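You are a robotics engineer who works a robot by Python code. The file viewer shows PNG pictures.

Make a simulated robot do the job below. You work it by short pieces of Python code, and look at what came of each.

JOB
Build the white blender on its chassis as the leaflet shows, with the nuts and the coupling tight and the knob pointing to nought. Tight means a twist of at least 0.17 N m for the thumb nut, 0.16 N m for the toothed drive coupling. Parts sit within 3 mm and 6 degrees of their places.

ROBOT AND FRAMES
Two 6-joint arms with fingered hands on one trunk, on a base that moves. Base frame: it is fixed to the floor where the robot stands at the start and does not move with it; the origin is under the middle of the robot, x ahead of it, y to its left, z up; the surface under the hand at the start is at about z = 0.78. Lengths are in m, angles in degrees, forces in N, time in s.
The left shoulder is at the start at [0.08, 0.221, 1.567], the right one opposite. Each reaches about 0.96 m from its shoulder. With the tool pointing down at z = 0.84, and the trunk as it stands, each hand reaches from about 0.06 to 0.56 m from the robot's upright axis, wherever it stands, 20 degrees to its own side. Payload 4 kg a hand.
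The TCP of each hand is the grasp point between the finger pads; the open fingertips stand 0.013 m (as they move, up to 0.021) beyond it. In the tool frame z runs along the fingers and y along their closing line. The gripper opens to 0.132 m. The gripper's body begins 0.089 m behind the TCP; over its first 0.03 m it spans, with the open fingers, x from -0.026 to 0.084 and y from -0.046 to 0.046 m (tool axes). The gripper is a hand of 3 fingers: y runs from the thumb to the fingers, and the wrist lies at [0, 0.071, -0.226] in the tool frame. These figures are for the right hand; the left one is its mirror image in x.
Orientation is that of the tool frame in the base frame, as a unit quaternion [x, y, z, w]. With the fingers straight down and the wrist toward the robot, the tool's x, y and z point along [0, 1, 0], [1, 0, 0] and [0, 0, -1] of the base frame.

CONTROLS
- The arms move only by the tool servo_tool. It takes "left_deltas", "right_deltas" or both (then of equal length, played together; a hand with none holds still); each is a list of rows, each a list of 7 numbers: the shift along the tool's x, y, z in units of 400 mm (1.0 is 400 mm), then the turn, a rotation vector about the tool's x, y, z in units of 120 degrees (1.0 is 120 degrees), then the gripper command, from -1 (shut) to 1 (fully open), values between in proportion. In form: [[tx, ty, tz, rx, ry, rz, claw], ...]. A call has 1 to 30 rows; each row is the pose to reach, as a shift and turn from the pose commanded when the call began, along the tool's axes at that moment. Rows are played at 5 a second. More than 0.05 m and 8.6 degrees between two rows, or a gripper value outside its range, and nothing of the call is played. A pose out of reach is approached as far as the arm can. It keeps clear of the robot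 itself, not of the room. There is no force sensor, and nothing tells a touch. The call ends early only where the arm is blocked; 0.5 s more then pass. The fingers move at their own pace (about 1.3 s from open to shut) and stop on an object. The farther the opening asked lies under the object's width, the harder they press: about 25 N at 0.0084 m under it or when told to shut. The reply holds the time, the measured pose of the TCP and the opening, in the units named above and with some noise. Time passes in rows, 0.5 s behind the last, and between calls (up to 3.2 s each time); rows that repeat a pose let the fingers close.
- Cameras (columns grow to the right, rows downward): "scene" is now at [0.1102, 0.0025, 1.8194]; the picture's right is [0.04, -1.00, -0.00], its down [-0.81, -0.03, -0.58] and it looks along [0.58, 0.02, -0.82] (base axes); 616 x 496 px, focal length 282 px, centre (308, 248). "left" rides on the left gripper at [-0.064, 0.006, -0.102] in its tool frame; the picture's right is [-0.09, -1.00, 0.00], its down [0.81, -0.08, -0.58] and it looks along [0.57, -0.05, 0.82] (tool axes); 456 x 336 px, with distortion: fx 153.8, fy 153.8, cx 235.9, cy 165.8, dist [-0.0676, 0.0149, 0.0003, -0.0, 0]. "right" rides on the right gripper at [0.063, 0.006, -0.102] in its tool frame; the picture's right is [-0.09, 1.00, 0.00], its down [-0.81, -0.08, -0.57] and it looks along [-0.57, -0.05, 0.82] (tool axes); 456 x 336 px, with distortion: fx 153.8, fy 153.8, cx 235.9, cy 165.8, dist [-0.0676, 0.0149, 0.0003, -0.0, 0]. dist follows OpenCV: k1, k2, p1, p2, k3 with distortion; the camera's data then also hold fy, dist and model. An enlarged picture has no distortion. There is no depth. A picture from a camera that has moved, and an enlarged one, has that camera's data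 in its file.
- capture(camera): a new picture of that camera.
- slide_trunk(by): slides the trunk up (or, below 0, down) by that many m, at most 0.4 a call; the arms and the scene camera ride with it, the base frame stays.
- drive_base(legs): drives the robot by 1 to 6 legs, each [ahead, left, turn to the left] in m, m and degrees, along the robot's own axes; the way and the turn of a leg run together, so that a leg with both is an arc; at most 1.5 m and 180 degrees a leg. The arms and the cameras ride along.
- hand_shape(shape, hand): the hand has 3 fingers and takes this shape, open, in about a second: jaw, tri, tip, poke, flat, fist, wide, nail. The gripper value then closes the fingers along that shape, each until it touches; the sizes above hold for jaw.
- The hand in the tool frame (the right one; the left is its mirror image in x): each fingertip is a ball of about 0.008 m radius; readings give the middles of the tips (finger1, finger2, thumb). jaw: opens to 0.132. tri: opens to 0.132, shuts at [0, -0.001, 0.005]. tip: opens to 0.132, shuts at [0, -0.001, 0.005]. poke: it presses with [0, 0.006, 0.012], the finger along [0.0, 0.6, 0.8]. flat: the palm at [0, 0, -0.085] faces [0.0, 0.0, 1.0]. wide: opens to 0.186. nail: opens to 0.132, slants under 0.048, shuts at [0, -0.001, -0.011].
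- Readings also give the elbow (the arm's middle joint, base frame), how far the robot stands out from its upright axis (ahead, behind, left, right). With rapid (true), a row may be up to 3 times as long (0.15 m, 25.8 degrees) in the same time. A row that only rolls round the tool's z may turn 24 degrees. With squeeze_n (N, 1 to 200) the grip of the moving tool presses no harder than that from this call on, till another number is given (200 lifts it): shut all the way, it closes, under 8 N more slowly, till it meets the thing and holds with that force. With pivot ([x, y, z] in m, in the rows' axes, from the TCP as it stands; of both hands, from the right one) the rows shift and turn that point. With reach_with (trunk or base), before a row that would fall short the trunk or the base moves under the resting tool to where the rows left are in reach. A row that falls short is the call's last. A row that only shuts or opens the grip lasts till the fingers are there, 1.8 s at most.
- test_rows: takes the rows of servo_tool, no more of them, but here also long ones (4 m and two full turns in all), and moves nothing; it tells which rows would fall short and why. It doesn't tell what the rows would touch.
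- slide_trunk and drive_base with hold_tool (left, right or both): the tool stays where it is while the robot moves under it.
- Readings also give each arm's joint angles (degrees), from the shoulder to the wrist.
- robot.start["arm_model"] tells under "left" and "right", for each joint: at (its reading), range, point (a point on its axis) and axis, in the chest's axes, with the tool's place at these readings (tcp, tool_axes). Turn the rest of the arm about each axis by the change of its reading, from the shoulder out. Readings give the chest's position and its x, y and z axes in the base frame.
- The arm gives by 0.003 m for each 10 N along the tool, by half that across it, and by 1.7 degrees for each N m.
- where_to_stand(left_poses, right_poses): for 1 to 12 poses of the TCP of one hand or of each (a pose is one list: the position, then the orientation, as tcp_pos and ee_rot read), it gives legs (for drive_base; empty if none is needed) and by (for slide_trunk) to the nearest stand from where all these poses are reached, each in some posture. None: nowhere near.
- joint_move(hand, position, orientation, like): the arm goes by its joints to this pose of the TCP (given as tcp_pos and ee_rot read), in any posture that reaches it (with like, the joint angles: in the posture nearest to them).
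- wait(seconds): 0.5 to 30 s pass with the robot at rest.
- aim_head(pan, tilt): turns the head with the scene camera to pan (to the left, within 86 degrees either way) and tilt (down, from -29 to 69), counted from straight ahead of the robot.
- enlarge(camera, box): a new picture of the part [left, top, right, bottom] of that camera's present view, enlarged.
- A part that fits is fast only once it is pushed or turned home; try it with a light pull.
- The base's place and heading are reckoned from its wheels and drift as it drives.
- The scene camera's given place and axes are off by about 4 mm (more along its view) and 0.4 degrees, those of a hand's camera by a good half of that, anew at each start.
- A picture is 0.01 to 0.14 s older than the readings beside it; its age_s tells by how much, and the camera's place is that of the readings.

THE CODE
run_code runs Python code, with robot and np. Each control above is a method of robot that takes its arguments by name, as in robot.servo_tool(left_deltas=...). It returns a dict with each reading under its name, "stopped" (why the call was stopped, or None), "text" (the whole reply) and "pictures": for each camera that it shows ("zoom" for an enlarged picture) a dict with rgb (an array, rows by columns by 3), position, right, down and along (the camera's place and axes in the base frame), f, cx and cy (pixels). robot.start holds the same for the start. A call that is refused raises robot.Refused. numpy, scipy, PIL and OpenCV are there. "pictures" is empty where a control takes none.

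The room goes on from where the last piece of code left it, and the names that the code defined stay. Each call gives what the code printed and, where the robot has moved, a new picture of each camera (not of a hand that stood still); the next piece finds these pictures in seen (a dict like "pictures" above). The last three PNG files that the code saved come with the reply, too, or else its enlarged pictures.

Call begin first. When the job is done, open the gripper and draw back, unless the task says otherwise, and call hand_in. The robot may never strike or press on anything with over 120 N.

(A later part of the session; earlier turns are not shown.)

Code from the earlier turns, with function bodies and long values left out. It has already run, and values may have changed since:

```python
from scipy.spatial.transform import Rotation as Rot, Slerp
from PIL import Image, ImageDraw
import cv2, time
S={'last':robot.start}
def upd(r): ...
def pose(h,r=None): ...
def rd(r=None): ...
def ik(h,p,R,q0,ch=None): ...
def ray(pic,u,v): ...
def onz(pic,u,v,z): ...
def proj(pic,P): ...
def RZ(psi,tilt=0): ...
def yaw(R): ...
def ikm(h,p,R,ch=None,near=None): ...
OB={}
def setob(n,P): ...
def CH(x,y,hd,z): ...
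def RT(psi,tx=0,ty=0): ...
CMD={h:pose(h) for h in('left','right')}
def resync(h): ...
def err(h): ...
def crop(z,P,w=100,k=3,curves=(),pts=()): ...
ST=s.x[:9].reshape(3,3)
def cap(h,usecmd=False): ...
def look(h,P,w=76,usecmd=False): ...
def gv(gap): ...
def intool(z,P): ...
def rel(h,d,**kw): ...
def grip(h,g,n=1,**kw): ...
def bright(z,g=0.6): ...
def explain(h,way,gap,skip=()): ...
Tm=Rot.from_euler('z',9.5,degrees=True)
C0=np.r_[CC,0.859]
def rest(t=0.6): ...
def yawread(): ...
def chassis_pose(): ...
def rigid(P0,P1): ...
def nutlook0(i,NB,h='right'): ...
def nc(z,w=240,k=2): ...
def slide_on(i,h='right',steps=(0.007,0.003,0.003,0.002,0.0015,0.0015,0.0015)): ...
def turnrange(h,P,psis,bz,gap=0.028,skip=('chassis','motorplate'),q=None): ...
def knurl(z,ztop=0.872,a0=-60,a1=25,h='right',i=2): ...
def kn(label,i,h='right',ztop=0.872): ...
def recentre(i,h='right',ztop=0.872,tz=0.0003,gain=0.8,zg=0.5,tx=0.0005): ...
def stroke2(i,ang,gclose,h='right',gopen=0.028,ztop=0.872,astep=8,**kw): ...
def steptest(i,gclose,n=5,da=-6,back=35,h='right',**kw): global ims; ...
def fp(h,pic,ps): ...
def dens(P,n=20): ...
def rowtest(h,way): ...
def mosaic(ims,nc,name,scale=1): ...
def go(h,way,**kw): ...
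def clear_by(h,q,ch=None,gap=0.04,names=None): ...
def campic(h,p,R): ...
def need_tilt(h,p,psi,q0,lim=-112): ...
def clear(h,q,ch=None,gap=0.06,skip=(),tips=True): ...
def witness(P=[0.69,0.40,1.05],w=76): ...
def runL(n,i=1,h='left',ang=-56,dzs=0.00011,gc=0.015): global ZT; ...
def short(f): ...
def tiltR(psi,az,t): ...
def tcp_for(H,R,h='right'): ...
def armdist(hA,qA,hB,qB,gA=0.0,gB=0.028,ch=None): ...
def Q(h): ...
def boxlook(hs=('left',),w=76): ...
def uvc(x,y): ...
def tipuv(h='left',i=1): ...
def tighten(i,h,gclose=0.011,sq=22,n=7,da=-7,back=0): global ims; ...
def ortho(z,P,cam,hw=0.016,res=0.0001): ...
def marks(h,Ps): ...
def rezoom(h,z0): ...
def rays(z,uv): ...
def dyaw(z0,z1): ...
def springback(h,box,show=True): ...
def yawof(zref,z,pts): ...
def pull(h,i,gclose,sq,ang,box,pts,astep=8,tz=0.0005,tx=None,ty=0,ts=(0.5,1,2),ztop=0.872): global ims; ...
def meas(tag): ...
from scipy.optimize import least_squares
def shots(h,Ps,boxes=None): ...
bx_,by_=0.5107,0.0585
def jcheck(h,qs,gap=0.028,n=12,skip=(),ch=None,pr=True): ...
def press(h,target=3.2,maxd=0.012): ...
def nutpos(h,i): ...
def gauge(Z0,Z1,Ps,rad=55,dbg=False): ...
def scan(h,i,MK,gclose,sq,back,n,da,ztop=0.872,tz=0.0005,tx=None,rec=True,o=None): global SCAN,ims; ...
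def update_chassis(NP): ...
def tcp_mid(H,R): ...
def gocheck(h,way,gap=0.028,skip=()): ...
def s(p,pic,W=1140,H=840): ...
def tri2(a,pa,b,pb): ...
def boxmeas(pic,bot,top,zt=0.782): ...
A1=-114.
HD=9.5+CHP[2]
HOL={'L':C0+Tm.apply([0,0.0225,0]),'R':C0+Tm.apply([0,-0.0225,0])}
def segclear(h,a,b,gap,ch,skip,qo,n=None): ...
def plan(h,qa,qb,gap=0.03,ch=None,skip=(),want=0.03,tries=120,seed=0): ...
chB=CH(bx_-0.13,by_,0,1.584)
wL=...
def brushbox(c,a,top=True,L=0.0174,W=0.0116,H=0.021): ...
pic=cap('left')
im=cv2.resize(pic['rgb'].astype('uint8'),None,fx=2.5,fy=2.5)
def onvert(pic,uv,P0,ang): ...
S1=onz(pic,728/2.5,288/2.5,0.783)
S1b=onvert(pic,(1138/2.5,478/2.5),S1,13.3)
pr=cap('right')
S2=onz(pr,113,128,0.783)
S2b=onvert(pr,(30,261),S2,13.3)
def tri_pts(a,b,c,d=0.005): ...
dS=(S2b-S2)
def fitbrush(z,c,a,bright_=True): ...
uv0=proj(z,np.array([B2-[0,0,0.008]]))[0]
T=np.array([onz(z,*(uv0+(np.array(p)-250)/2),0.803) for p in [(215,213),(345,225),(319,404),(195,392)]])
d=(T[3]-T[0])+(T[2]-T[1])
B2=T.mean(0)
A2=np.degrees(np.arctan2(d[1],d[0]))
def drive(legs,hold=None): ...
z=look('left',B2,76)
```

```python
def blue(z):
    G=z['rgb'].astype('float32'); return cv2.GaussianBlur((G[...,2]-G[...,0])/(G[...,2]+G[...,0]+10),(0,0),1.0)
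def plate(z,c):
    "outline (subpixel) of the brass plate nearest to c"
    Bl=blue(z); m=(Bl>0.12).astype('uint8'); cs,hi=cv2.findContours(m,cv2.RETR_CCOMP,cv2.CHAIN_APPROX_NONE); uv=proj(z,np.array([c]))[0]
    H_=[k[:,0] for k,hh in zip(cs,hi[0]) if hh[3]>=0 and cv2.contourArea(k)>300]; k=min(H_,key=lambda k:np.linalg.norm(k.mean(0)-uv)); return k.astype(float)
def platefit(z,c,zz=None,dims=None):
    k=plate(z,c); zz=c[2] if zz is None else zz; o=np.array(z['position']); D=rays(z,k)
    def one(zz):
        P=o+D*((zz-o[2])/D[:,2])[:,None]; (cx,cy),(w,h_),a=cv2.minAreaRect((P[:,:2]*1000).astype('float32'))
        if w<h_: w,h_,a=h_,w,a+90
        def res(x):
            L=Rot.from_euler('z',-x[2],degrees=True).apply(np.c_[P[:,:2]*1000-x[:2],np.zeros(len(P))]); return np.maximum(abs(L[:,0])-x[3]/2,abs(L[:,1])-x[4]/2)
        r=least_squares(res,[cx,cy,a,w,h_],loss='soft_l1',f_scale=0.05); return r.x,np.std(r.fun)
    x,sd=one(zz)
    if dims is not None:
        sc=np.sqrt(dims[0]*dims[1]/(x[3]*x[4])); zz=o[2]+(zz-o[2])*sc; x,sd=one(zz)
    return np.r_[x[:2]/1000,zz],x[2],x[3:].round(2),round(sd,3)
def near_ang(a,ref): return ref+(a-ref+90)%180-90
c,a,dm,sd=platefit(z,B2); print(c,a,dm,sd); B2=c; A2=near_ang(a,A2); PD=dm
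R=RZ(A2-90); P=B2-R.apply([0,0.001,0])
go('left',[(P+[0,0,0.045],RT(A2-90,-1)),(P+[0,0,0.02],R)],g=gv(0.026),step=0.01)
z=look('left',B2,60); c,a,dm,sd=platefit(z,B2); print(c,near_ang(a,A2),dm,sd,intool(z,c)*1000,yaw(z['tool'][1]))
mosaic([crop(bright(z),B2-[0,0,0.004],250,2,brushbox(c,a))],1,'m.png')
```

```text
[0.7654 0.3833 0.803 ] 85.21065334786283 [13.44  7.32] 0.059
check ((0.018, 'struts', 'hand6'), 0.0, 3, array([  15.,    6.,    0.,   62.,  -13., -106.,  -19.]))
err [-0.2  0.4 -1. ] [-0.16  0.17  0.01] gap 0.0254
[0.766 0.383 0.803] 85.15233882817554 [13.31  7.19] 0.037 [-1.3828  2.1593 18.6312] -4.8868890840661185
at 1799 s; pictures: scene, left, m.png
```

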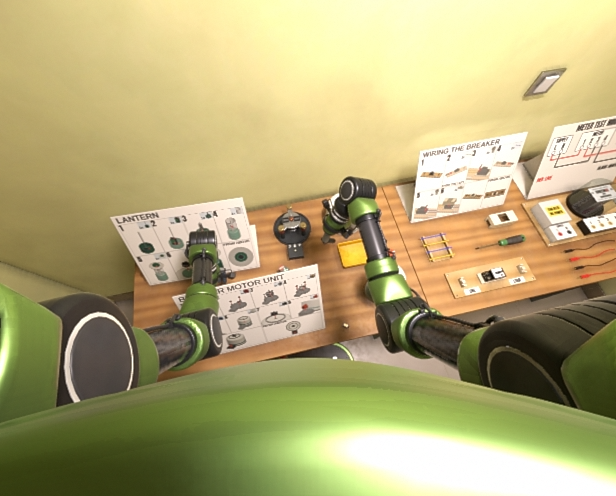

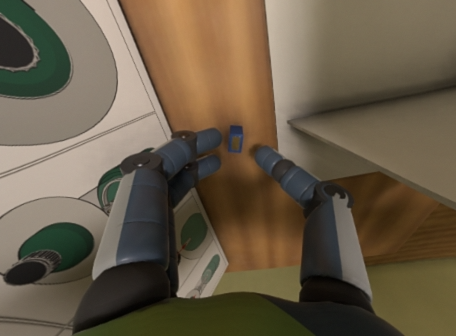

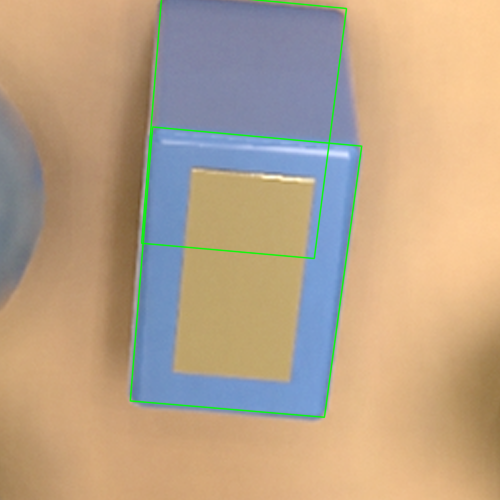

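```python
PD=np.array([13.3,7.2])
def centre_brush(h,c,a,tz,ty=0.0003,n=2,ref=None):
    for k in range(n):
        z=look(h,c,60); c,a2,dm,sd=platefit(z,c); a=near_ang(a2,a); t=intool(z,c); dps=near_ang(a-90-yaw(z['tool'][1]),0); print('brush in tool',(t*1000).round(1),'dpsi',round(dps,1),dm,sd)
        p0,R0=CMD[h]; d=z['tool'][1].apply(t-[0,ty,tz]); 
        go(h,[(p0+d,Rot.from_euler('z',dps,degrees=True)*R0)],step=0.004,minc=0.004,quiet=True)
    z=look(h,c,60); c,a2,dm,sd=platefit(z,c); a=near_ang(a2,a); print('brush in tool',(intool(z,c)*1000).round(1),'dpsi',round(near_ang(a-90-yaw(z['tool'][1]),0),1),dm,sd); return c,a,z
B2,A2,z=centre_brush('left',c,A2,0.015,n=1)
B2,A2,z=centre_brush('left',B2,A2,-0.0003,n=2); a_=crop(bright(z),B2,260,2,brushbox(B2,A2))
grip('left',gv(0.007),6,squeeze_n=7); rest(0.5)
z=look('left',B2,60); c,a,dm,sd=platefit(z,B2); print(c,near_ang(a,A2),dm,sd,intool(z,c)*1000,yaw(z['tool'][1]))
mosaic([a_,crop(bright(z),B2,260,2,brushbox(c,a))],2,'m.png')
```

```text
brush in tool [-1.4  2.2 18.6] dpsi 0.1 [13.29  7.19] 0.04
brush in tool [ 0.6  0.  16.1] dpsi 0.1 [13.38  7.24] 0.038
brush in tool [ 0.6  0.  16.1] dpsi 0.1 [13.4   7.23] 0.038
brush in tool [ 0.1  0.6 -0.5] dpsi 0.1 [13.26  7.14] 0.034
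brush in tool [-0.2 -0.3  0.1] dpsi -0.5 [13.29  7.17] 0.034
gap 0.0105 [[-0.0111, 0.012, 0.0048], [0.0118, 0.0106, 0.0044], [0.0004, -0.0125, 0.0037]] 
[0.7666 0.384  0.803 ] 89.92234961801557 [13.49  7.26] 0.054 [0.6401 0.3452 0.1085] -4.440713815087228
at 1807 s; pictures: scene, left, m.png
```

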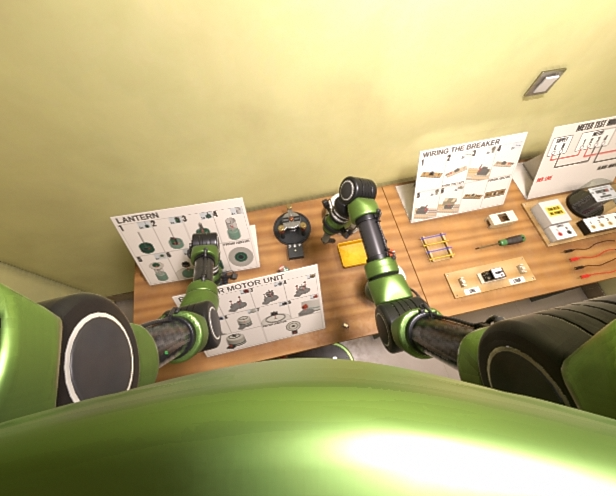

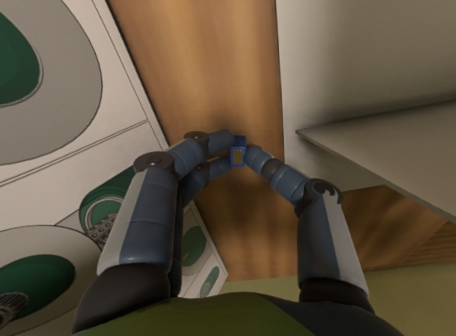

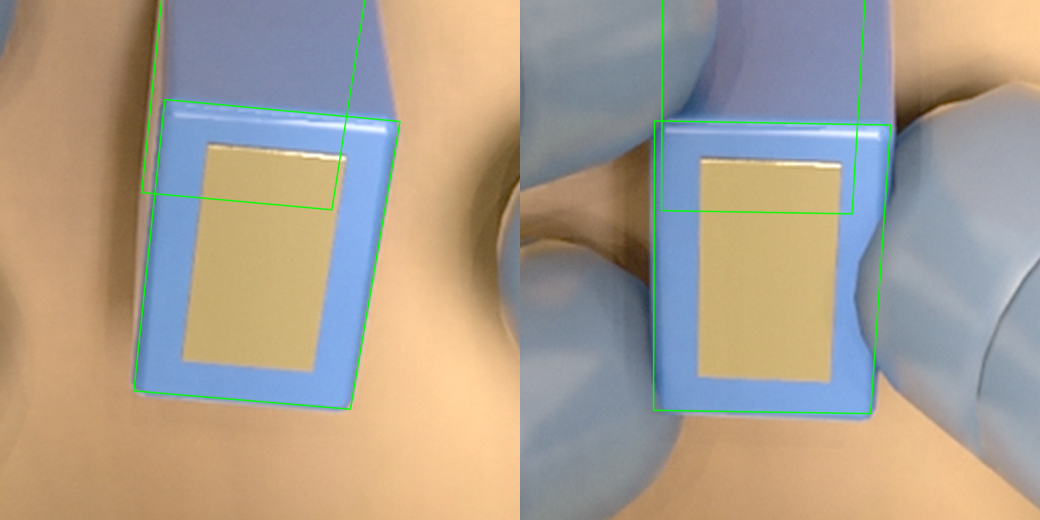

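```python
def heldlook(h,w=76,P=(0,0,0.006),curves=None):
    p,R=pose(h); c=p+R.apply(P); z=look(h,c,w); p,R=z['tool']; return z,p+R.apply(P)
out=[]
for dz in (0,0.006,0.012):
    if dz: rel('left',[0,0,dz],step=0.003)
    else: rest(1)
    z,c0=heldlook('left'); c,a,dm,sd=platefit(z,z['tool'][0],dims=PD); print(intool(z,c)*1000,near_ang(a-90-yaw(z['tool'][1]),0),dm,sd); out.append(crop(bright(z),c0,230,2,brushbox(c,a)))
rest(2); z,c0=heldlook('left'); c,a,dm,sd=platefit(z,z['tool'][0],dims=PD); print(intool(z,c)*1000,near_ang(a-90-yaw(z['tool'][1]),0),dm,sd); out.append(crop(bright(z),c0,230,2,brushbox(c,a)))
mosaic(out,4,'m.png',0.85)
```

```text
[-0.3768  0.459  -1.5206] 4.252621625575998 [13.33  7.18] 0.051
err [-0.4 -0.3  1.5] [-0.03  0.16  0.08] gap 0.0092
[-0.3366 -0.123  -1.203 ] 4.1929253162491165 [13.37  7.16] 0.044
err [ 0.2 -0.2  0.6] [-0.18  0.14  0.06] gap 0.0092
[-0.3227 -0.1137 -1.1186] 4.042929724629744 [13.35  7.17] 0.044
[-0.3438 -0.1103 -1.1482] 4.0534001886254885 [13.35  7.17] 0.044
at 1813 s; pictures: scene, left, m.png
```

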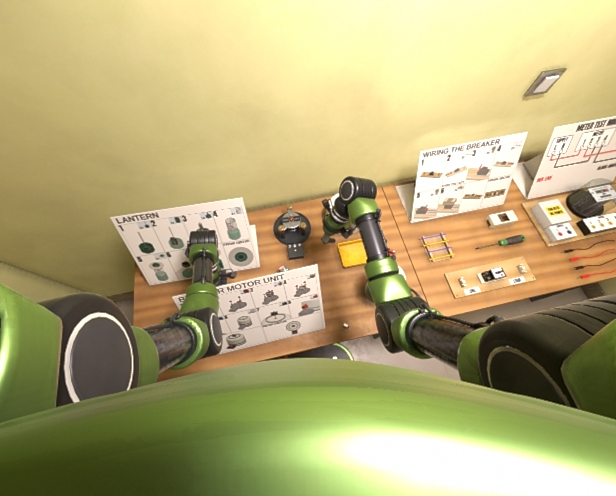

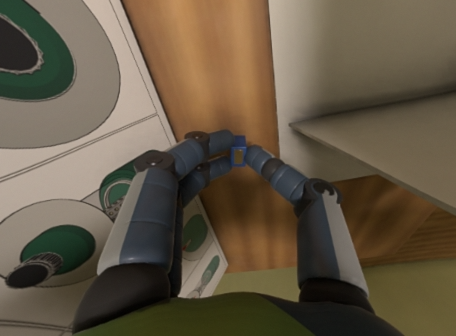

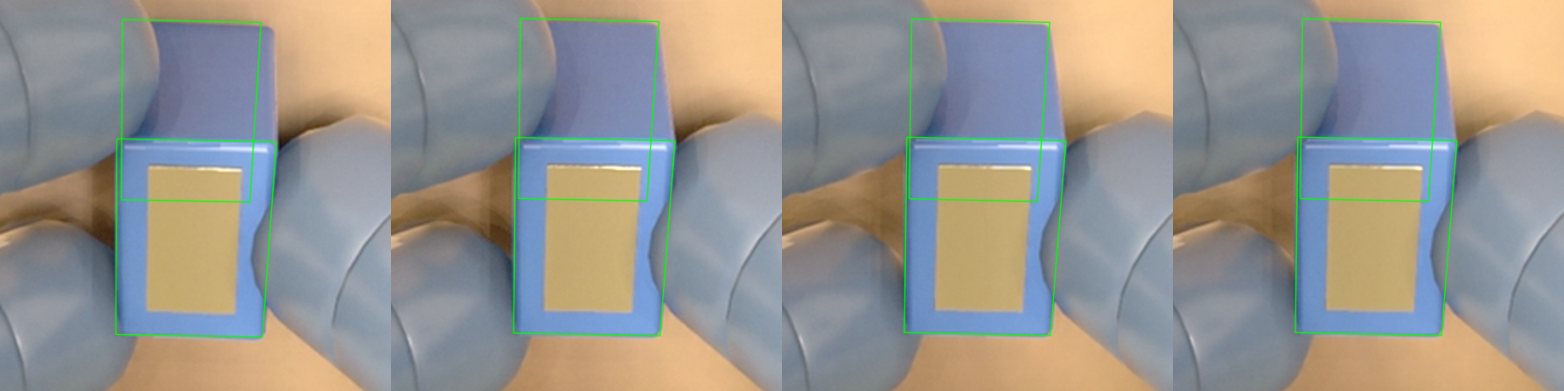

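```python
go('left',[(np.array([0.77,0.38,0.845]),RT(A2-90,-1)),(np.array([0.772,0.38,0.865]),RT(A2-90,-4))],step=0.01)
B1=np.array([0.6278+0.002,-0.0696,0.803])
cands=[[(np.array([0.80,-0.075,1.0]),RT(-60,-14)),(np.array([0.70,-0.085,1.0]),RT(-55,-16)),(np.array([0.63,-0.085,0.96]),RT(-40,-14)),(np.array([0.625,-0.08,0.90]),RT(-24,-6)),(B1+[0,-0.003,0.05],RT(-24,0))],
[(np.array([0.80,-0.075,1.0]),RT(-70,-10)),(np.array([0.70,-0.085,1.0]),RT(-75,-10)),(np.array([0.61,-0.09,0.97]),RT(-60,-10)),(np.array([0.60,-0.085,0.91]),RT(-24,-8)),(B1+[-0.01,-0.003,0.05],RT(-24,0))]]
for w in cands:
    gocheck('right',w); print(rowtest('right',w)[:300]); explain('right',w,0.028)
```

```text
check ((0.022, 'struts', 'hand6'), 0.0, 3, array([  15.,    1.,    0.,   76.,  -12., -111.,  -21.]))
err [-0.4 -0.6 -1.3] [ 0.18  0.1  -0.12] gap 0.0093
room (0.033, 'leafB', 'hand16') other arm (np.float64(0.276), 'hand16', 'fore') [ -14.  -18.    0.   91.   24. -105.   38.]
every row is in reach
right fingertips at the last pose, as now bent (base frame): [[0.653, -0.07, 0.848], [0.644, -0.092, 0.847], [0.607, -0.063, 0.849]]
[ 0.8   -0.075  1.   ] (0.038, 'leafB', 'hand6') 0.0 [ -12.   -5.    0.  106.   26. -108.   79.]
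[ 0.7   -0.085  1.   ] (0.036, 'leafB', 'hand6') 0.0 [ -17.  -20.    0.  120.   24. -106.   77.]
[ 0.63  -0.085  0.96 ] (0.055, 'lantern', 'hand2') 0.0 [ -21.  -30.    0.  120.   23. -102.   63.]
[ 0.625 -0.08   0.9  ] (0.054, 'lantern', 'hand8') 0.0 [ -17.  -24.    0.  105.   23. -107.   43.]
[ 0.63  -0.073  0.853] (0.036, 'leafB', 'hand16') 0.0 [ -15.  -18.    0.   92.   25. -105.   38.]
room (0.036, 'leafB', 'hand6') other arm (np.float64(0.278), 'hand15', 'upper') [ -15.  -19.    0.   92.   25. -105.   38.]
every row is in reach
right fingertips at the last pose, as now bent (base frame): [[0.643, -0.07, 0.848], [0.634, -0.092, 0.847], [0.597, -0.063, 0.849]]
[ 0.8   -0.075  1.   ] (0.038, 'leafB', 'hand6') 0.0 [ -10.   -5.    0.  106.   31. -105.   87.]
[ 0.7   -0.085  1.   ] (0.034, 'leafB', 'hand6') 0.0 [ -11.  -21.    0.  120.   31. -100.   91.]
[ 0.61 -0.09  0.97] (0.055, 'lantern', 'hand1') 0.0 [-16. -34.   0. 123.  29. -97.  77.]
[ 0.6   -0.085  0.91 ] (0.072, 'lantern', 'hand8') 0.0 [ -20.  -29.    0.  110.   22. -104.   45.]
[ 0.62  -0.073  0.853] (0.044, 'leafB', 'hand16') 0.0 [ -16.  -20.    0.   93.   25. -105.   39.]
at 1815 s; pictures: scene, left
```

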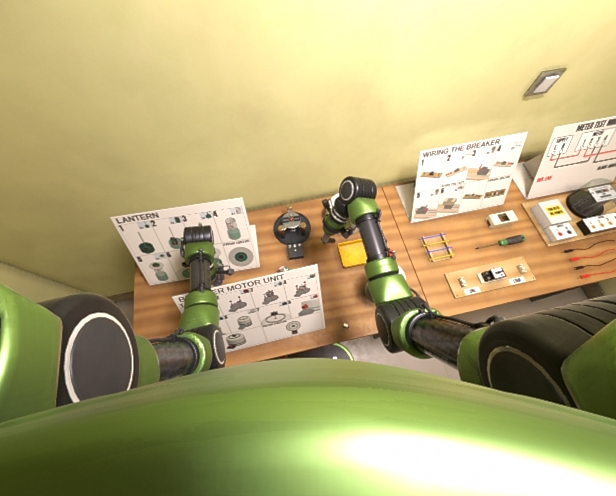

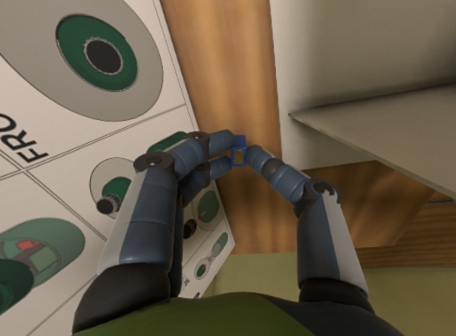

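```python
wR=cands[0]; go('right',wR,step=0.02,astep=6)
z=look('right',B1,76); c,a,dm,sd=platefit(z,B1); print(c,a,dm,sd); B1=c; A1=near_ang(a,A1); print(A1)
mosaic([crop(bright(z),B1-[0,0,0.004],250,2,brushbox(c,a))],1,'m.png')
def obview(h,names,f='sb.png',st=3):
    pic=cap(h); im=cv2.resize(bright(pic)['rgb'].astype('uint8'),None,fx=2.5,fy=2.5)
    for n in names:
        X=OB[n].data[::st]; uv=proj(pic,X); d=(X-pic['position'])@np.array(pic['along']); cosang=d/np.linalg.norm(X-pic['position'],axis=1)
        for (a_,b_),dd in zip(uv,cosang):
            if dd>0.35 and 0<a_<456 and 0<b_<336: cv2.circle(im,(int(a_*2.5),int(b_*2.5)),1,(255,0,0),-1)
    Image.fromarray(im).save(f)
obview('right',['leafB','lantern'],st=1)
q,e=ikm('right',B1,RZ(A1+90),near=Q('right')); print(q.round(),clear_by('right',q,None,0.026,['leafB','lantern']))
```

```text
check ((0.036, 'leafB', 'hand6'), 0.0, 5, array([ -15.,  -18.,    0.,   92.,   25., -105.,   38.]))
err [-1.   0.5  0.9] [ 0.06 -0.1  -0.08] gap 0.027
[ 0.6246 -0.0708  0.803 ] 64.03428138972603 [13.63  7.63] 0.07
-115.96571861027394
[-15. -15.   0.  79.  25. -96.  36.] {'leafB': (14, 'hand16'), 'lantern': (32, 'hand19')}
at 1821 s; pictures: scene, right, m.png, sb.png
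```

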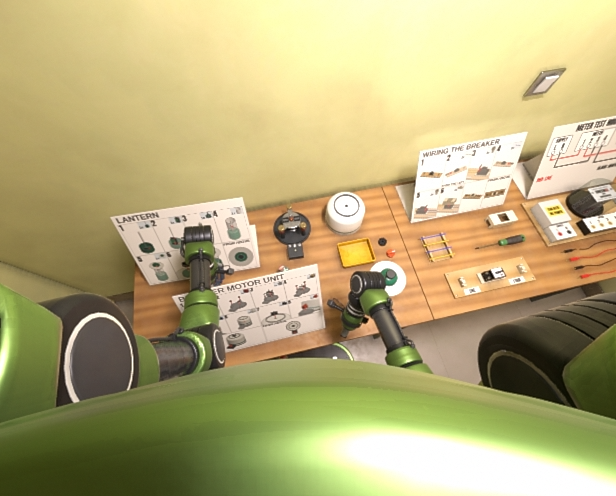

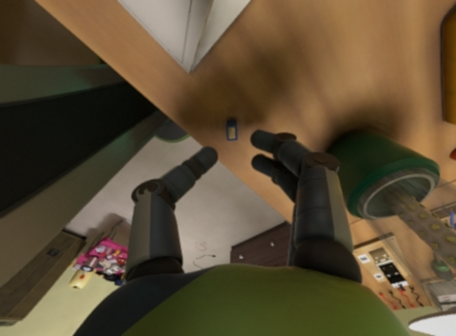

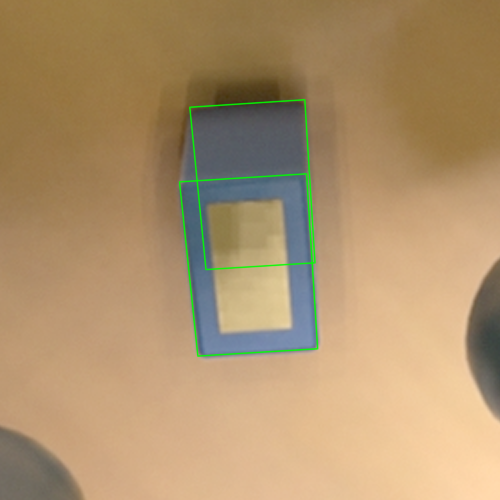

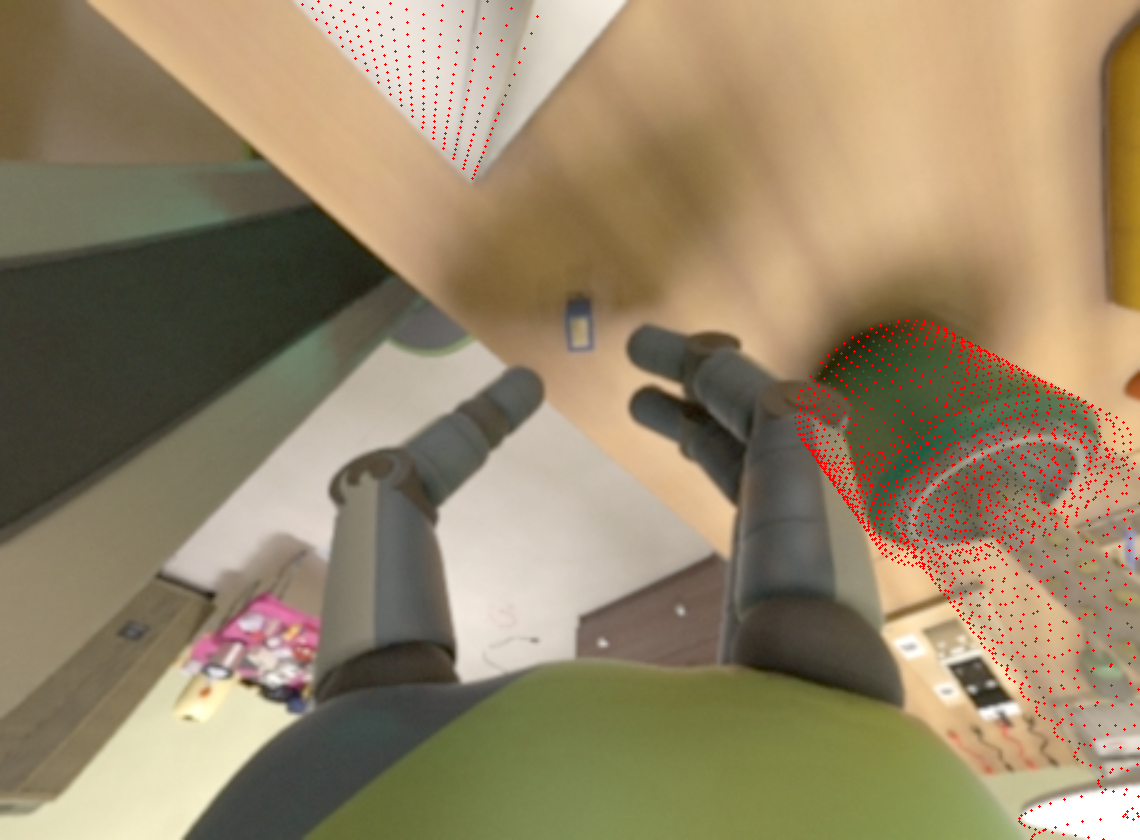

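```python
R=RZ(A1+90); P=B1-R.apply([0,0.0003,0])
go('right',[(P+[0,0,0.04],R),(P+[0,0,0.018],R)],g=gv(0.026),step=0.008)
B1,A1,z=centre_brush('right',B1,A1,0.014,n=1)
B1,A1,z=centre_brush('right',B1,A1,-0.0003,n=2); a_=crop(bright(z),B1,260,2,brushbox(B1,A1)); print(err('right'))
grip('right',gv(0.007),6,squeeze_n=7); rest(0.5)
out=[]
for dz in (0,0.006,0.012):
    if dz: rel('right',[0,0,dz],step=0.003)
    z,c0=heldlook('right'); c,a,dm,sd=platefit(z,z['tool'][0],dims=PD); print(intool(z,c)*1000,near_ang(a-90-yaw(z['tool'][1]),0),dm,sd); out.append(crop(bright(z),c0,260,2,brushbox(c,a)))
mosaic([a_]+out,4,'m.png',0.75)
```

```text
check ((0.024, 'leafB', 'hand16'), 0.0, 2, array([-15., -17.,   0.,  84.,  25., -99.,  38.]))
err [ 0.4  1.5 -0.7] [ 0.1   0.06 -0.18] gap 0.0253
brush in tool [-0.3  2.  17.1] dpsi 0.5 [13.53  7.51] 0.047
brush in tool [ 0.1  0.2 14.3] dpsi 0.0 [13.49  7.48] 0.045
brush in tool [ 0.   0.2 14.3] dpsi -0.0 [13.51  7.48] 0.045
brush in tool [ 0.  -0.7  0.6] dpsi -0.0 [13.56  7.45] 0.043
brush in tool [ 1.1  0.8 -1.3] dpsi -0.1 [13.36  7.36] 0.041
(array([ 0.4,  0.4, -0.3]), array([-0.09,  0.01,  0.03]))
gap 0.0102 [[0.0123, 0.0119, 0.0044], [-0.0119, 0.0119, 0.005], [0.0, -0.0124, 0.0032]] 
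[ 3.0047  0.6851 -5.1412] 1.5867603978149134 [13.07  7.33] 0.055
err [-1.1 -0.7 -1.2] [-0.09  0.01  0.03] gap 0.0102
[ 3.1012  0.7116 -5.3582] 1.5580641538445406 [13.06  7.33] 0.056
err [-0.4 -0.9 -0.1] [-0.07  0.01  0.03] gap 0.0102
[ 2.9803  0.4436 -5.1672] 1.0986143669758945 [13.07  7.33] 0.055
at 1833 s; pictures: scene, right, m.png
```

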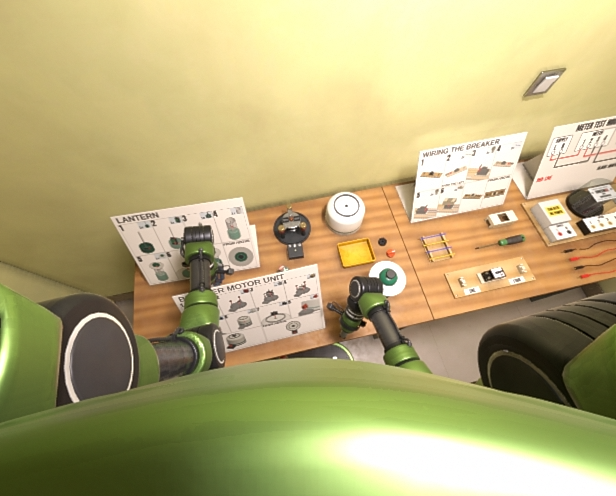

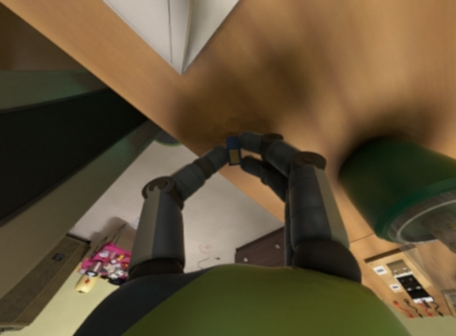

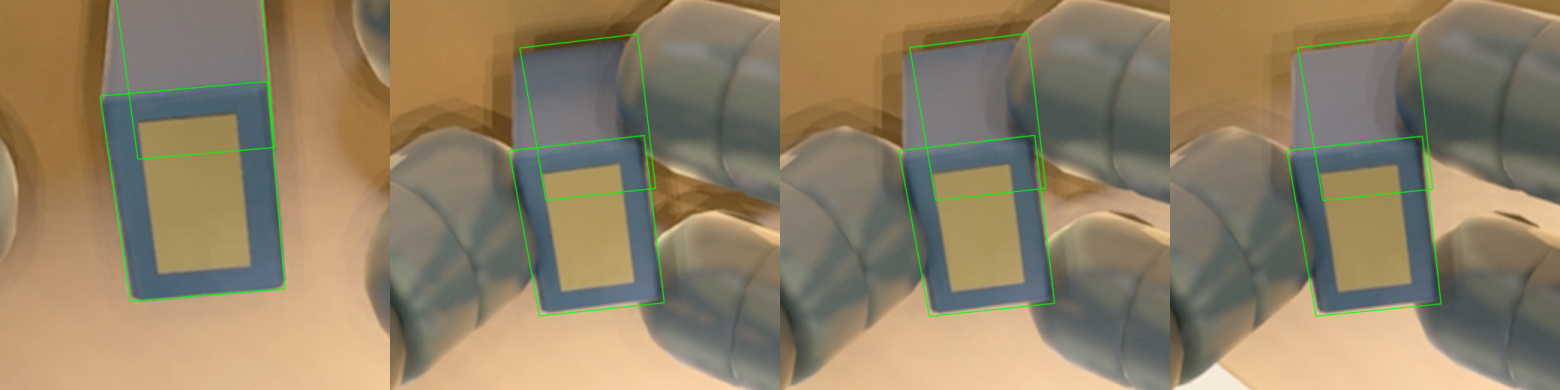

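```python
PDs={'left':np.array([13.3,7.2]),'right':np.array([13.45,7.42])}
w=wR[::-1]+[(np.array([0.88,-0.04,0.98]),RT(-60,-10))]; gocheck('right',w); go('right',w,step=0.02,astep=6)
for t in np.linspace(0,1,3):
    ch=CH(bx_-0.13*t,by_,0,1.582); print([clear(h,ik(h,*CMD[h],Q(h),ch)[0],ch,0.028,(),True) for h in ('left','right')])
drive([[0.125,0,0]],'both')
out=[]
for h in ('left','right'):
    z,c0=heldlook(h); c,a,dm,sd=platefit(z,z['tool'][0],dims=PDs[h]); print(intool(z,c)*1000,near_ang(a-90-yaw(z['tool'][1]),0),dm,sd); out.append(crop(bright(z),c0,260,2,brushbox(c,a)))
mosaic(out,2,'m.png',0.75)
```

```text
room (0.027, 'leafB', 'hand16') other arm (np.float64(0.276), 'hand16', 'fore') [ -12.   10.    0.   86.   29. -104.   77.]
check ((0.03, 'leafB', 'hand16'), 0.0, 5, array([ -13.,    9.,    0.,   87.,   29., -104.,   78.]))
err [-1.  -1.3  0.5] [-0.03  0.18  0.01] gap 0.0105
[(0.032, 'struts', 'hand6'), (0.081, 'leafB', 'hand15')]
[(0.032, 'struts', 'hand6'), (0.081, 'leafB', 'hand15')]
[(0.032, 'struts', 'hand6'), (0.081, 'leafB', 'hand15')]
None
left [0.7681, 0.3801, 0.8666] [0.737, 0.675, 0.025, 0.025] gap 0.0085 jaw J [21.8, -16.6, 0.0, 93.3, -16.4, -108.9, -27.4]
right [0.8756, -0.0391, 0.9801] [0.962, 0.259, 0.021, 0.085] gap 0.0106 jaw J [-17.4, -9.8, 0.0, 107.5, 30.0, -103.1, 82.8]
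t 1843.2 stopped None base [0.5078, 0.0601, -0.1] chest [0.5079, 0.0607, 1.5822] trunk [-0.834, 0.006]
[ 0.1961 -0.0969 -0.4855] 5.058194181420532 [13.3  7.2] 0.07
[ 1.3492  0.1247 -2.0655] 0.848231491737863 [13.59  7.34] 0.121
at 1843 s; pictures: scene, right, m.png
```

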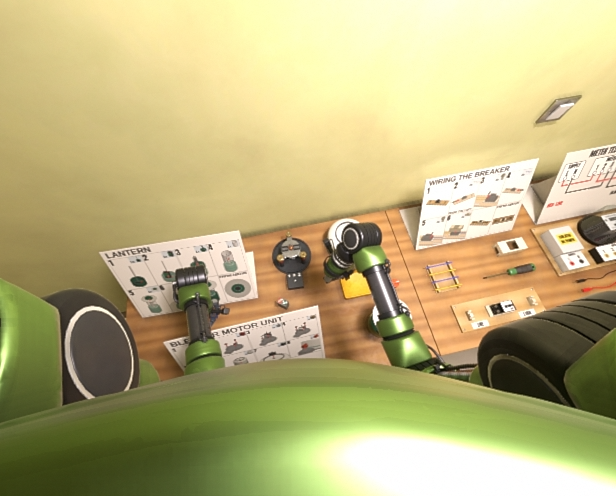

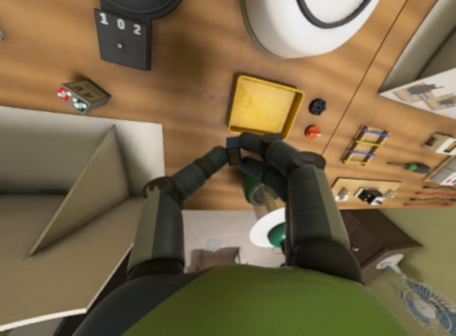

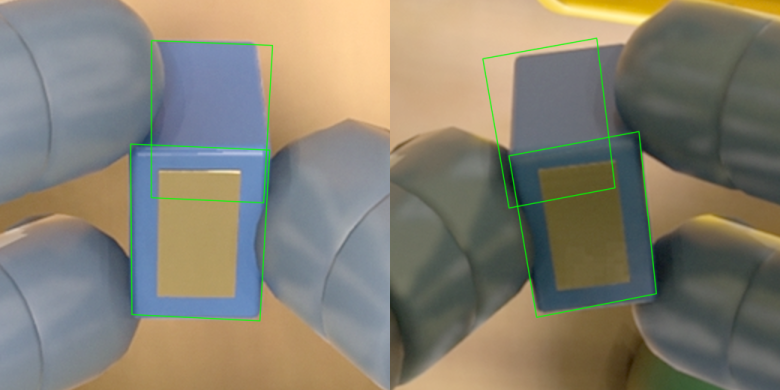

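```python
psiL=HD-90-90-4.5; RLh=RZ(psiL); PLh=np.r_[HOL['L'][:2],0.915]
w=[wL[1],wL[0],(np.array([0.92,0.17,0.935]),RZ(-105)),(np.array([0.97,0.16,0.94]),RZ(-150)),(PLh+[-0.003,0.008,0.02],RLh),(PLh+[0,0.002,0],RLh)]
gocheck('left',w,0.012); explain('left',w,0.012)
go('left',w,step=0.02,astep=6); rd()
z=look('left',np.r_[HOL['L'][:2],0.88],90); Image.fromarray(bright(z)['rgb'].astype('uint8')).resize((1140,835),Image.BICUBIC).save('m.png')
```

```text
room (0.005, 'shaft', 'hand1') other arm (np.float64(0.031), 'hand19', 'hand15') [ -20.    2.    0.   83.  -20.  -49. -147.]
[0.81 0.27 0.89] (0.033, 'struts', 'hand6') 0.0 [  -6.  -16.    0.   97.  -11. -114.  -20.]
[0.86 0.2  0.9 ] (0.046, 'leafL', 'hand1') 0.0 [ -23.   -7.    0.   91.  -22. -112.  -40.]
[0.92  0.17  0.935] (0.043, 'leafL', 'hand6') 0.0 [-30.  -3.   0.  91. -39. -98. -78.]
[0.97 0.16 0.94] (0.044, 'leafL', 'hand6') 0.0 [ -26.   -3.    0.   93.  -35.  -69. -117.]
[1.012 0.158 0.935] (0.021, 'shaft', 'hand1') 0.0 [ -20.   -0.    0.   89.  -19.  -53. -150.]
[1.015 0.152 0.915] (0.008, 'shaft', 'hand1') 0.0 [ -20.    1.    0.   84.  -20.  -50. -147.]
check ((0.012, 'shaft', 'hand1'), 0.0, 7, array([ -20.,    1.,    0.,   84.,  -20.,  -50., -147.]))
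err [ 0.2 -0.5 -0.3] [-0.17  0.16  0.07] gap 0.0106
left [1.0154, 0.1516, 0.9147] [0.731, -0.682, 0.0, 0.002] gap 0.0106 jaw J [-20.5, 0.8, 0.0, 84.3, -20.4, -49.5, -147.0]
right [0.8757, -0.0399, 0.9787] [0.962, 0.259, 0.021, 0.085] gap 0.0102 jaw J [-17.4, -9.9, 0.0, 107.6, 30.0, -103.1, 82.8]
t 1851.9 stopped None base [0.5078, 0.0601, -0.1] chest [0.5094, 0.06, 1.5822] trunk [-0.834, 0.006]
at 1852 s; pictures: scene, left, m.png
```

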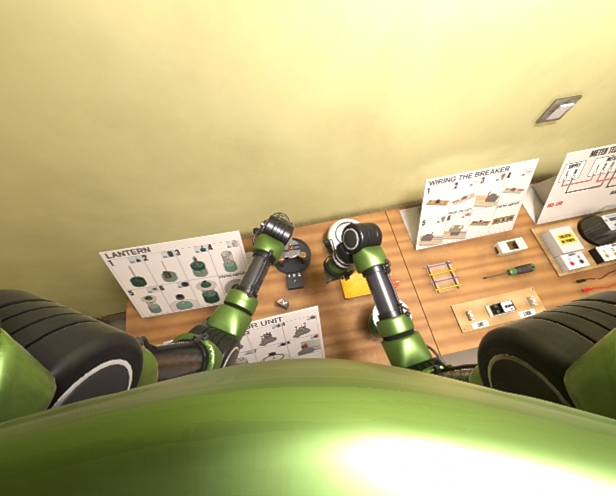

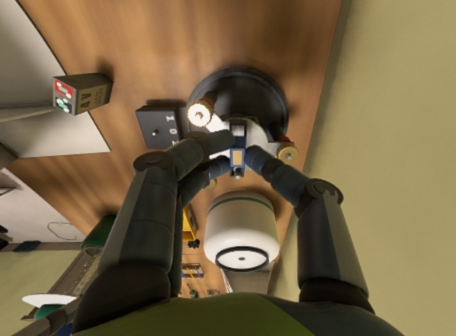

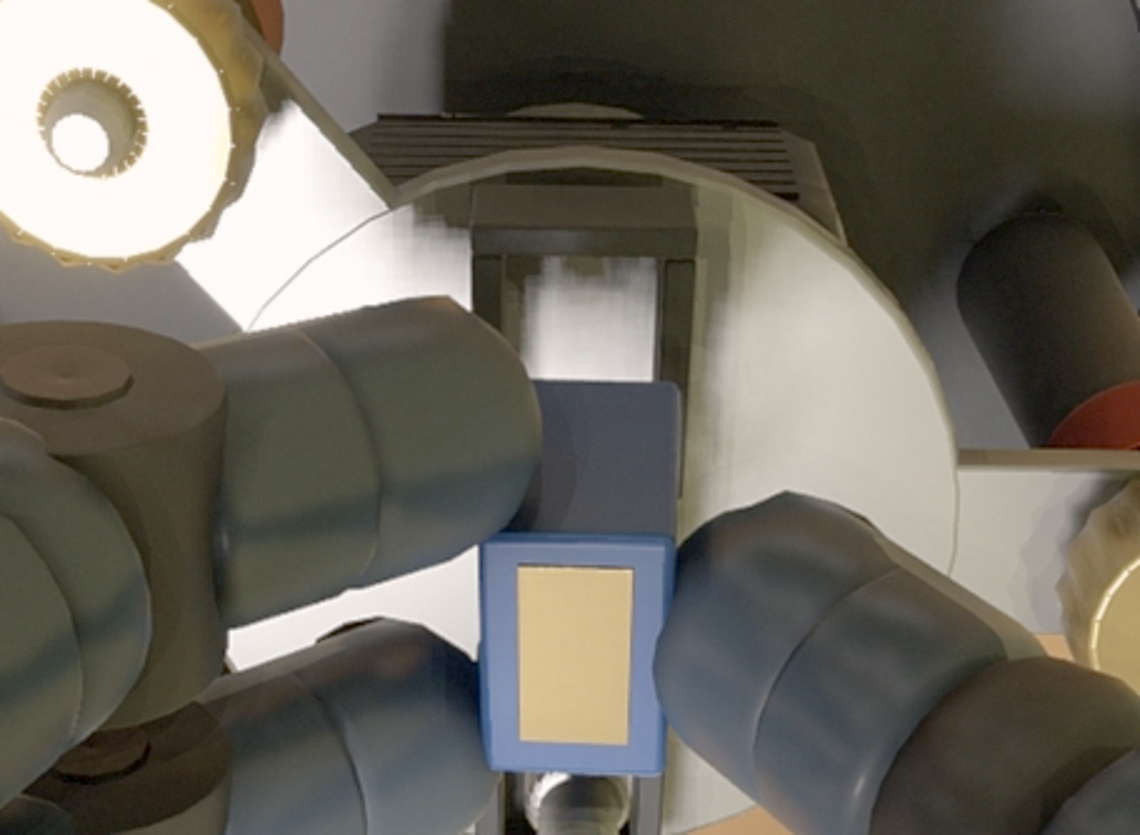

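```python
def s(p,k=2.5): return ((p[0]+0.5)/k-0.5,(p[1]+0.5)/k-0.5)
ZHT=0.8686
for p in [(472,228),(696,230),(503,256),(666,260),(666,378),(692,378),(80,142)]:
    P=onz(z,*s(p),ZHT if p[0]>100 else 0.876); print(p,P,(Tm.inv().apply(P-C0)*1000).round(1))
c,a,dm,sd=platefit(z,z['tool'][0],dims=PDs['left']); print(c,a,dm,(Tm.inv().apply(c-C0)*1000).round(1),intool(z,c)*1000)
for p in [(682,383),(540,380),(677,535),(481,534)]:
    P=onz(z,*s(p),c[2]-0.021 if p[1]<400 else c[2]); print(p,P,(Tm.inv().apply(P-C0)*1000).round(1))
print(Tm.inv().apply(ST[1]-C0)*1000)
```

```text
(472, 228) [1.0055 0.1601 0.8686] [-8.2 33.8  9.6]
(696, 230) [1.0227 0.1629 0.8686] [ 9.3 34.1  9.6]
(503, 256) [1.0082 0.1583 0.8686] [-5.7 31.6  9.6]
(666, 260) [1.0209 0.1601 0.8686] [ 7.1 31.6  9.6]
(666, 378) [1.0229 0.1503 0.8686] [ 7.7 21.6  9.6]
(692, 378) [1.025  0.1507 0.8686] [ 9.8 21.6  9.6]
(80, 142) [0.9765 0.1643 0.876 ] [-36.2  42.2  17. ]
[1.0144 0.153  0.9175] 99.05228513557705 [13.12  7.3 ] [-0.3 25.5 58.5] [-1.2597  0.8129 -3.9065]
(682, 383) [1.0202 0.1623 0.8965] [ 6.8 33.8 37.5]
(540, 380) [1.0109 0.1609 0.8965] [-2.7 33.8 37.5]
(677, 535) [1.0188 0.1622 0.9175] [ 5.3 33.9 58.5]
(481, 534) [1.0077 0.1603 0.9175] [-5.9 33.7 58.5]
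[-36.4606  41.5644  16.9759]
at 1852 s; pictures: none, as the robot has not moved
```

```python
def pocket(side,dx=0,dr=0,zt=ZHT):
    sg=1 if side=='L' else -1; o=[]
    for w_,r0,r1 in ((6.3,13.3,31.7),(8.75,11.0,34.1)):
        q=np.array([[w_,r0],[w_,r1],[-w_,r1],[-w_,r0],[w_,r0]])/1000; o.append(C0+Tm.apply(np.c_[q[:,0]+dx,sg*(q[:,1]+dr),np.full(5,zt-C0[2])]))
    return o
rel('left',Tm.apply([0,-0.001,0])+[0,0,-0.02],step=0.004)
def plook(h,side,curves=False,k=2.5):
    P=np.r_[HOL[side][:2],0.876]+Tm.apply([0,0.007 if side=='L' else -0.007,0]); z=look(h,P,66)
    im=cv2.resize(bright(z)['rgb'].astype('uint8'),None,fx=k,fy=k,interpolation=cv2.INTER_CUBIC)
    if curves:
        for c_ in curves: cv2.polylines(im,[((proj(z,c_)+0.5)*k-0.5).round().astype('int32')],False,(0,255,0),1)
    return z,im
z,im=plook('left','L'); Image.fromarray(im).save('m.png'); print(z['tool'][0],err('left'))
```

```text
err [-0.4  0.7 -0.9] [-0.08  0.08  0.04] gap 0.0106
[1.015  0.1523 0.8937] (array([-0.3,  0.5, -0.6]), array([-0.06,  0.05,  0.02]))
at 1854 s; pictures: scene, left, m.png
```

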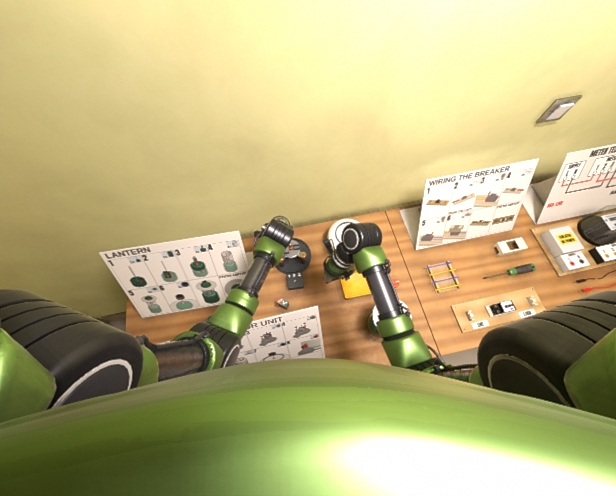

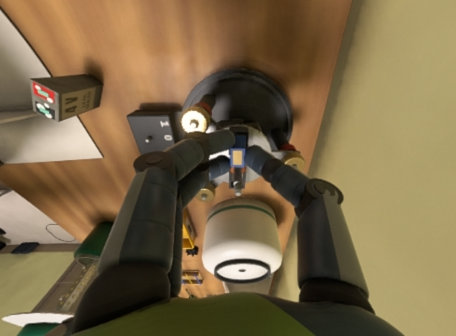

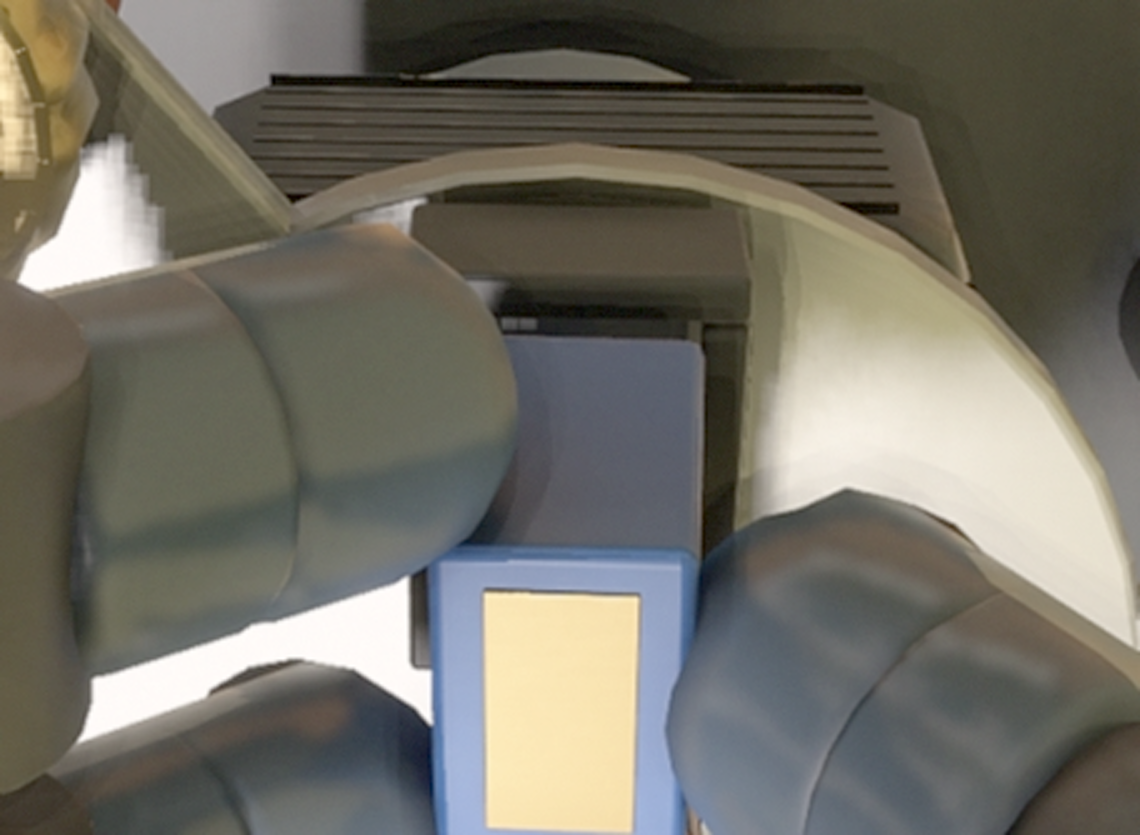

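```python
def mm(z,p,zz): return (Tm.inv().apply(onz(z,*s(p),zz)-C0)*1000).round(2)
for p in [(701,322),(500,317),(750,280),(736,520),(412,665),(411,580)]: print(p,mm(z,p,ZHT))
zt=z['tool'][0][2]+0.0008
for p in [(704,342),(505,336)]: print(p,mm(z,p,zt-0.021))
for p in [(430,546),(697,551),(432,830),(687,830),(484,590),(640,594),(487,828),(634,832)]: print(p,mm(z,p,zt))
```

```text
(701, 322) [ 6.93 31.87  9.6 ]
(500, 317) [-3.54 31.9   9.6 ]
(750, 280) [ 9.31 34.25  9.6 ]
(736, 520) [ 9.56 20.31  9.6 ]
(412, 665) [-8.19 10.61  9.6 ]
(411, 580) [-8.23 16.13  9.6 ]
(704, 342) [ 6.75 32.99 14.54]
(505, 336) [-3.26 33.07 14.54]
(430, 546) [-6.33 32.61 35.54]
(697, 551) [ 5.35 32.64 35.54]
(432, 830) [-6.23 17.44 35.54]
(687, 830) [ 5.78 17.73 35.54]
(484, 590) [-3.95 30.46 35.54]
(640, 594) [ 2.96 30.42 35.54]
(487, 828) [-3.64 17.62 35.54]
(634, 832) [ 3.29 17.55 35.54]
at 1854 s; pictures: none, as the robot has not moved
```

```python
def nudge(h,d,rv=(0,0,0),piv=(0,0,0.020),**kw):
    "d, rv (degrees) in the motor frame; turn about a tool point"
    p0,R0=CMD[h]; c=p0+R0.apply(piv); R=Rot.from_rotvec(Tm.apply(np.radians(rv)))*R0
    return go(h,[(c+Tm.apply(np.array(d)/1000)-R.apply(piv),R)],step=0.001,astep=1.5,chk=False,quiet=True,**kw)
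nudge('left',[-0.4,-1.6,0],[0,3,-0.3]); nudge('left',[0,0,-3])
z,im=plook('left','L'); Image.fromarray(im).save('m.png'); print(z['tool'][0],err('left'))
```

```text
[1.0176 0.1498 0.8904] (array([ 1.3,  0.2, -0.3]), array([ 0.16, -0.11,  0.22]))
at 1858 s; pictures: scene, left, m.png
```

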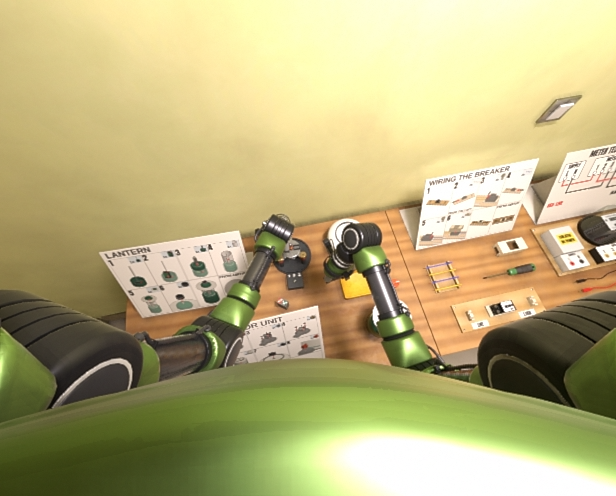

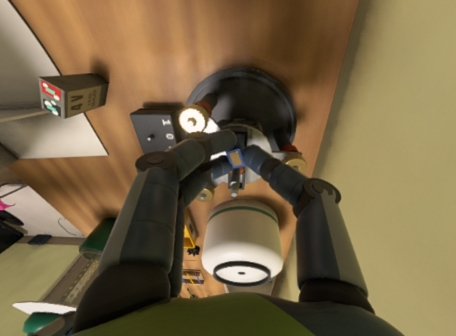

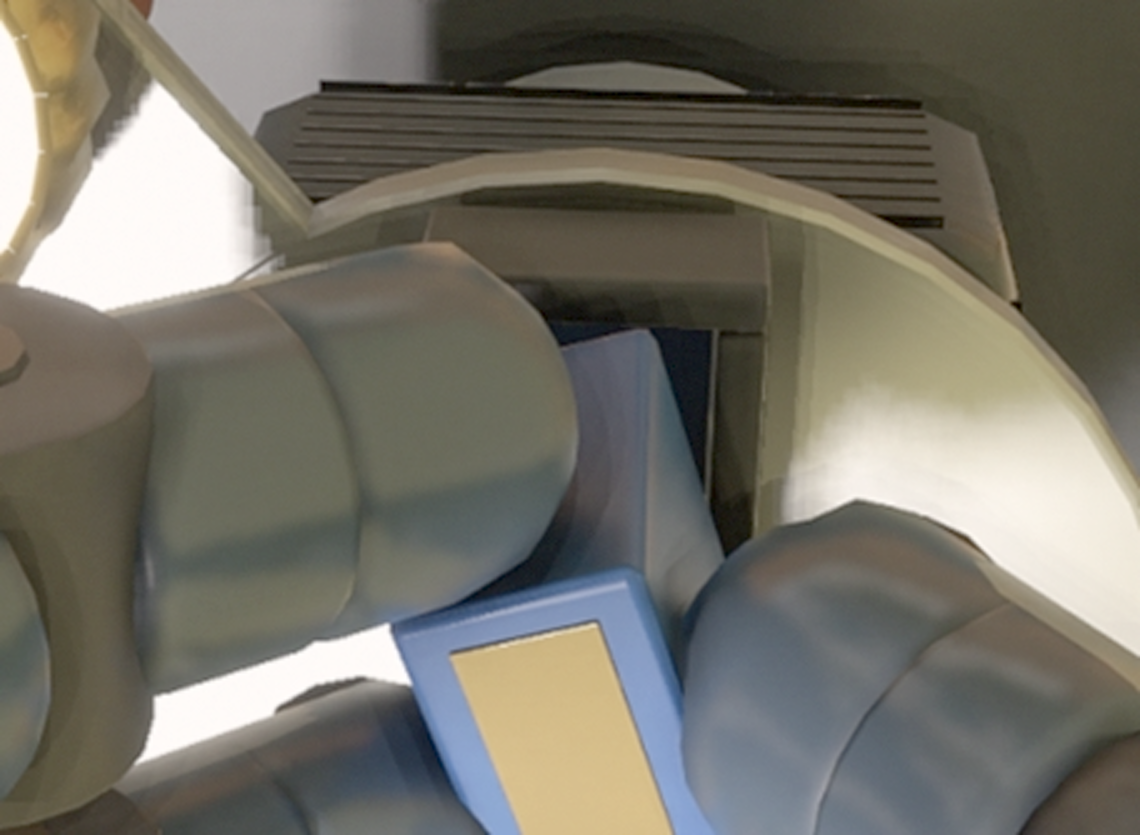

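```python
print(S['last']['left_fingertips'],S['last']['left_finger_gap'])
z,c0=heldlook('left',90,(0.004,0,0.002)); Image.fromarray(bright(z)['rgb'].astype('uint8')).resize((1140,835),Image.BICUBIC).save('m.png')
c,a,dm,sd=platefit(z,z['tool'][0]+[0,0,0.0008]); print(intool(z,c)*1000,a,dm,sd,(Tm.inv().apply(c-C0)*1000).round(1))
```

```text
[[-0.0117, 0.0099, 0.004], [0.0117, 0.0095, 0.0049], [0.0, -0.0125, 0.004]] 0.0072
[ 1.8332  1.787  -0.708 ] 117.38667914741778 [12.75  7.37] 0.076 [ 0.4 20.1 32.2]
at 1858 s; pictures: m.png
```

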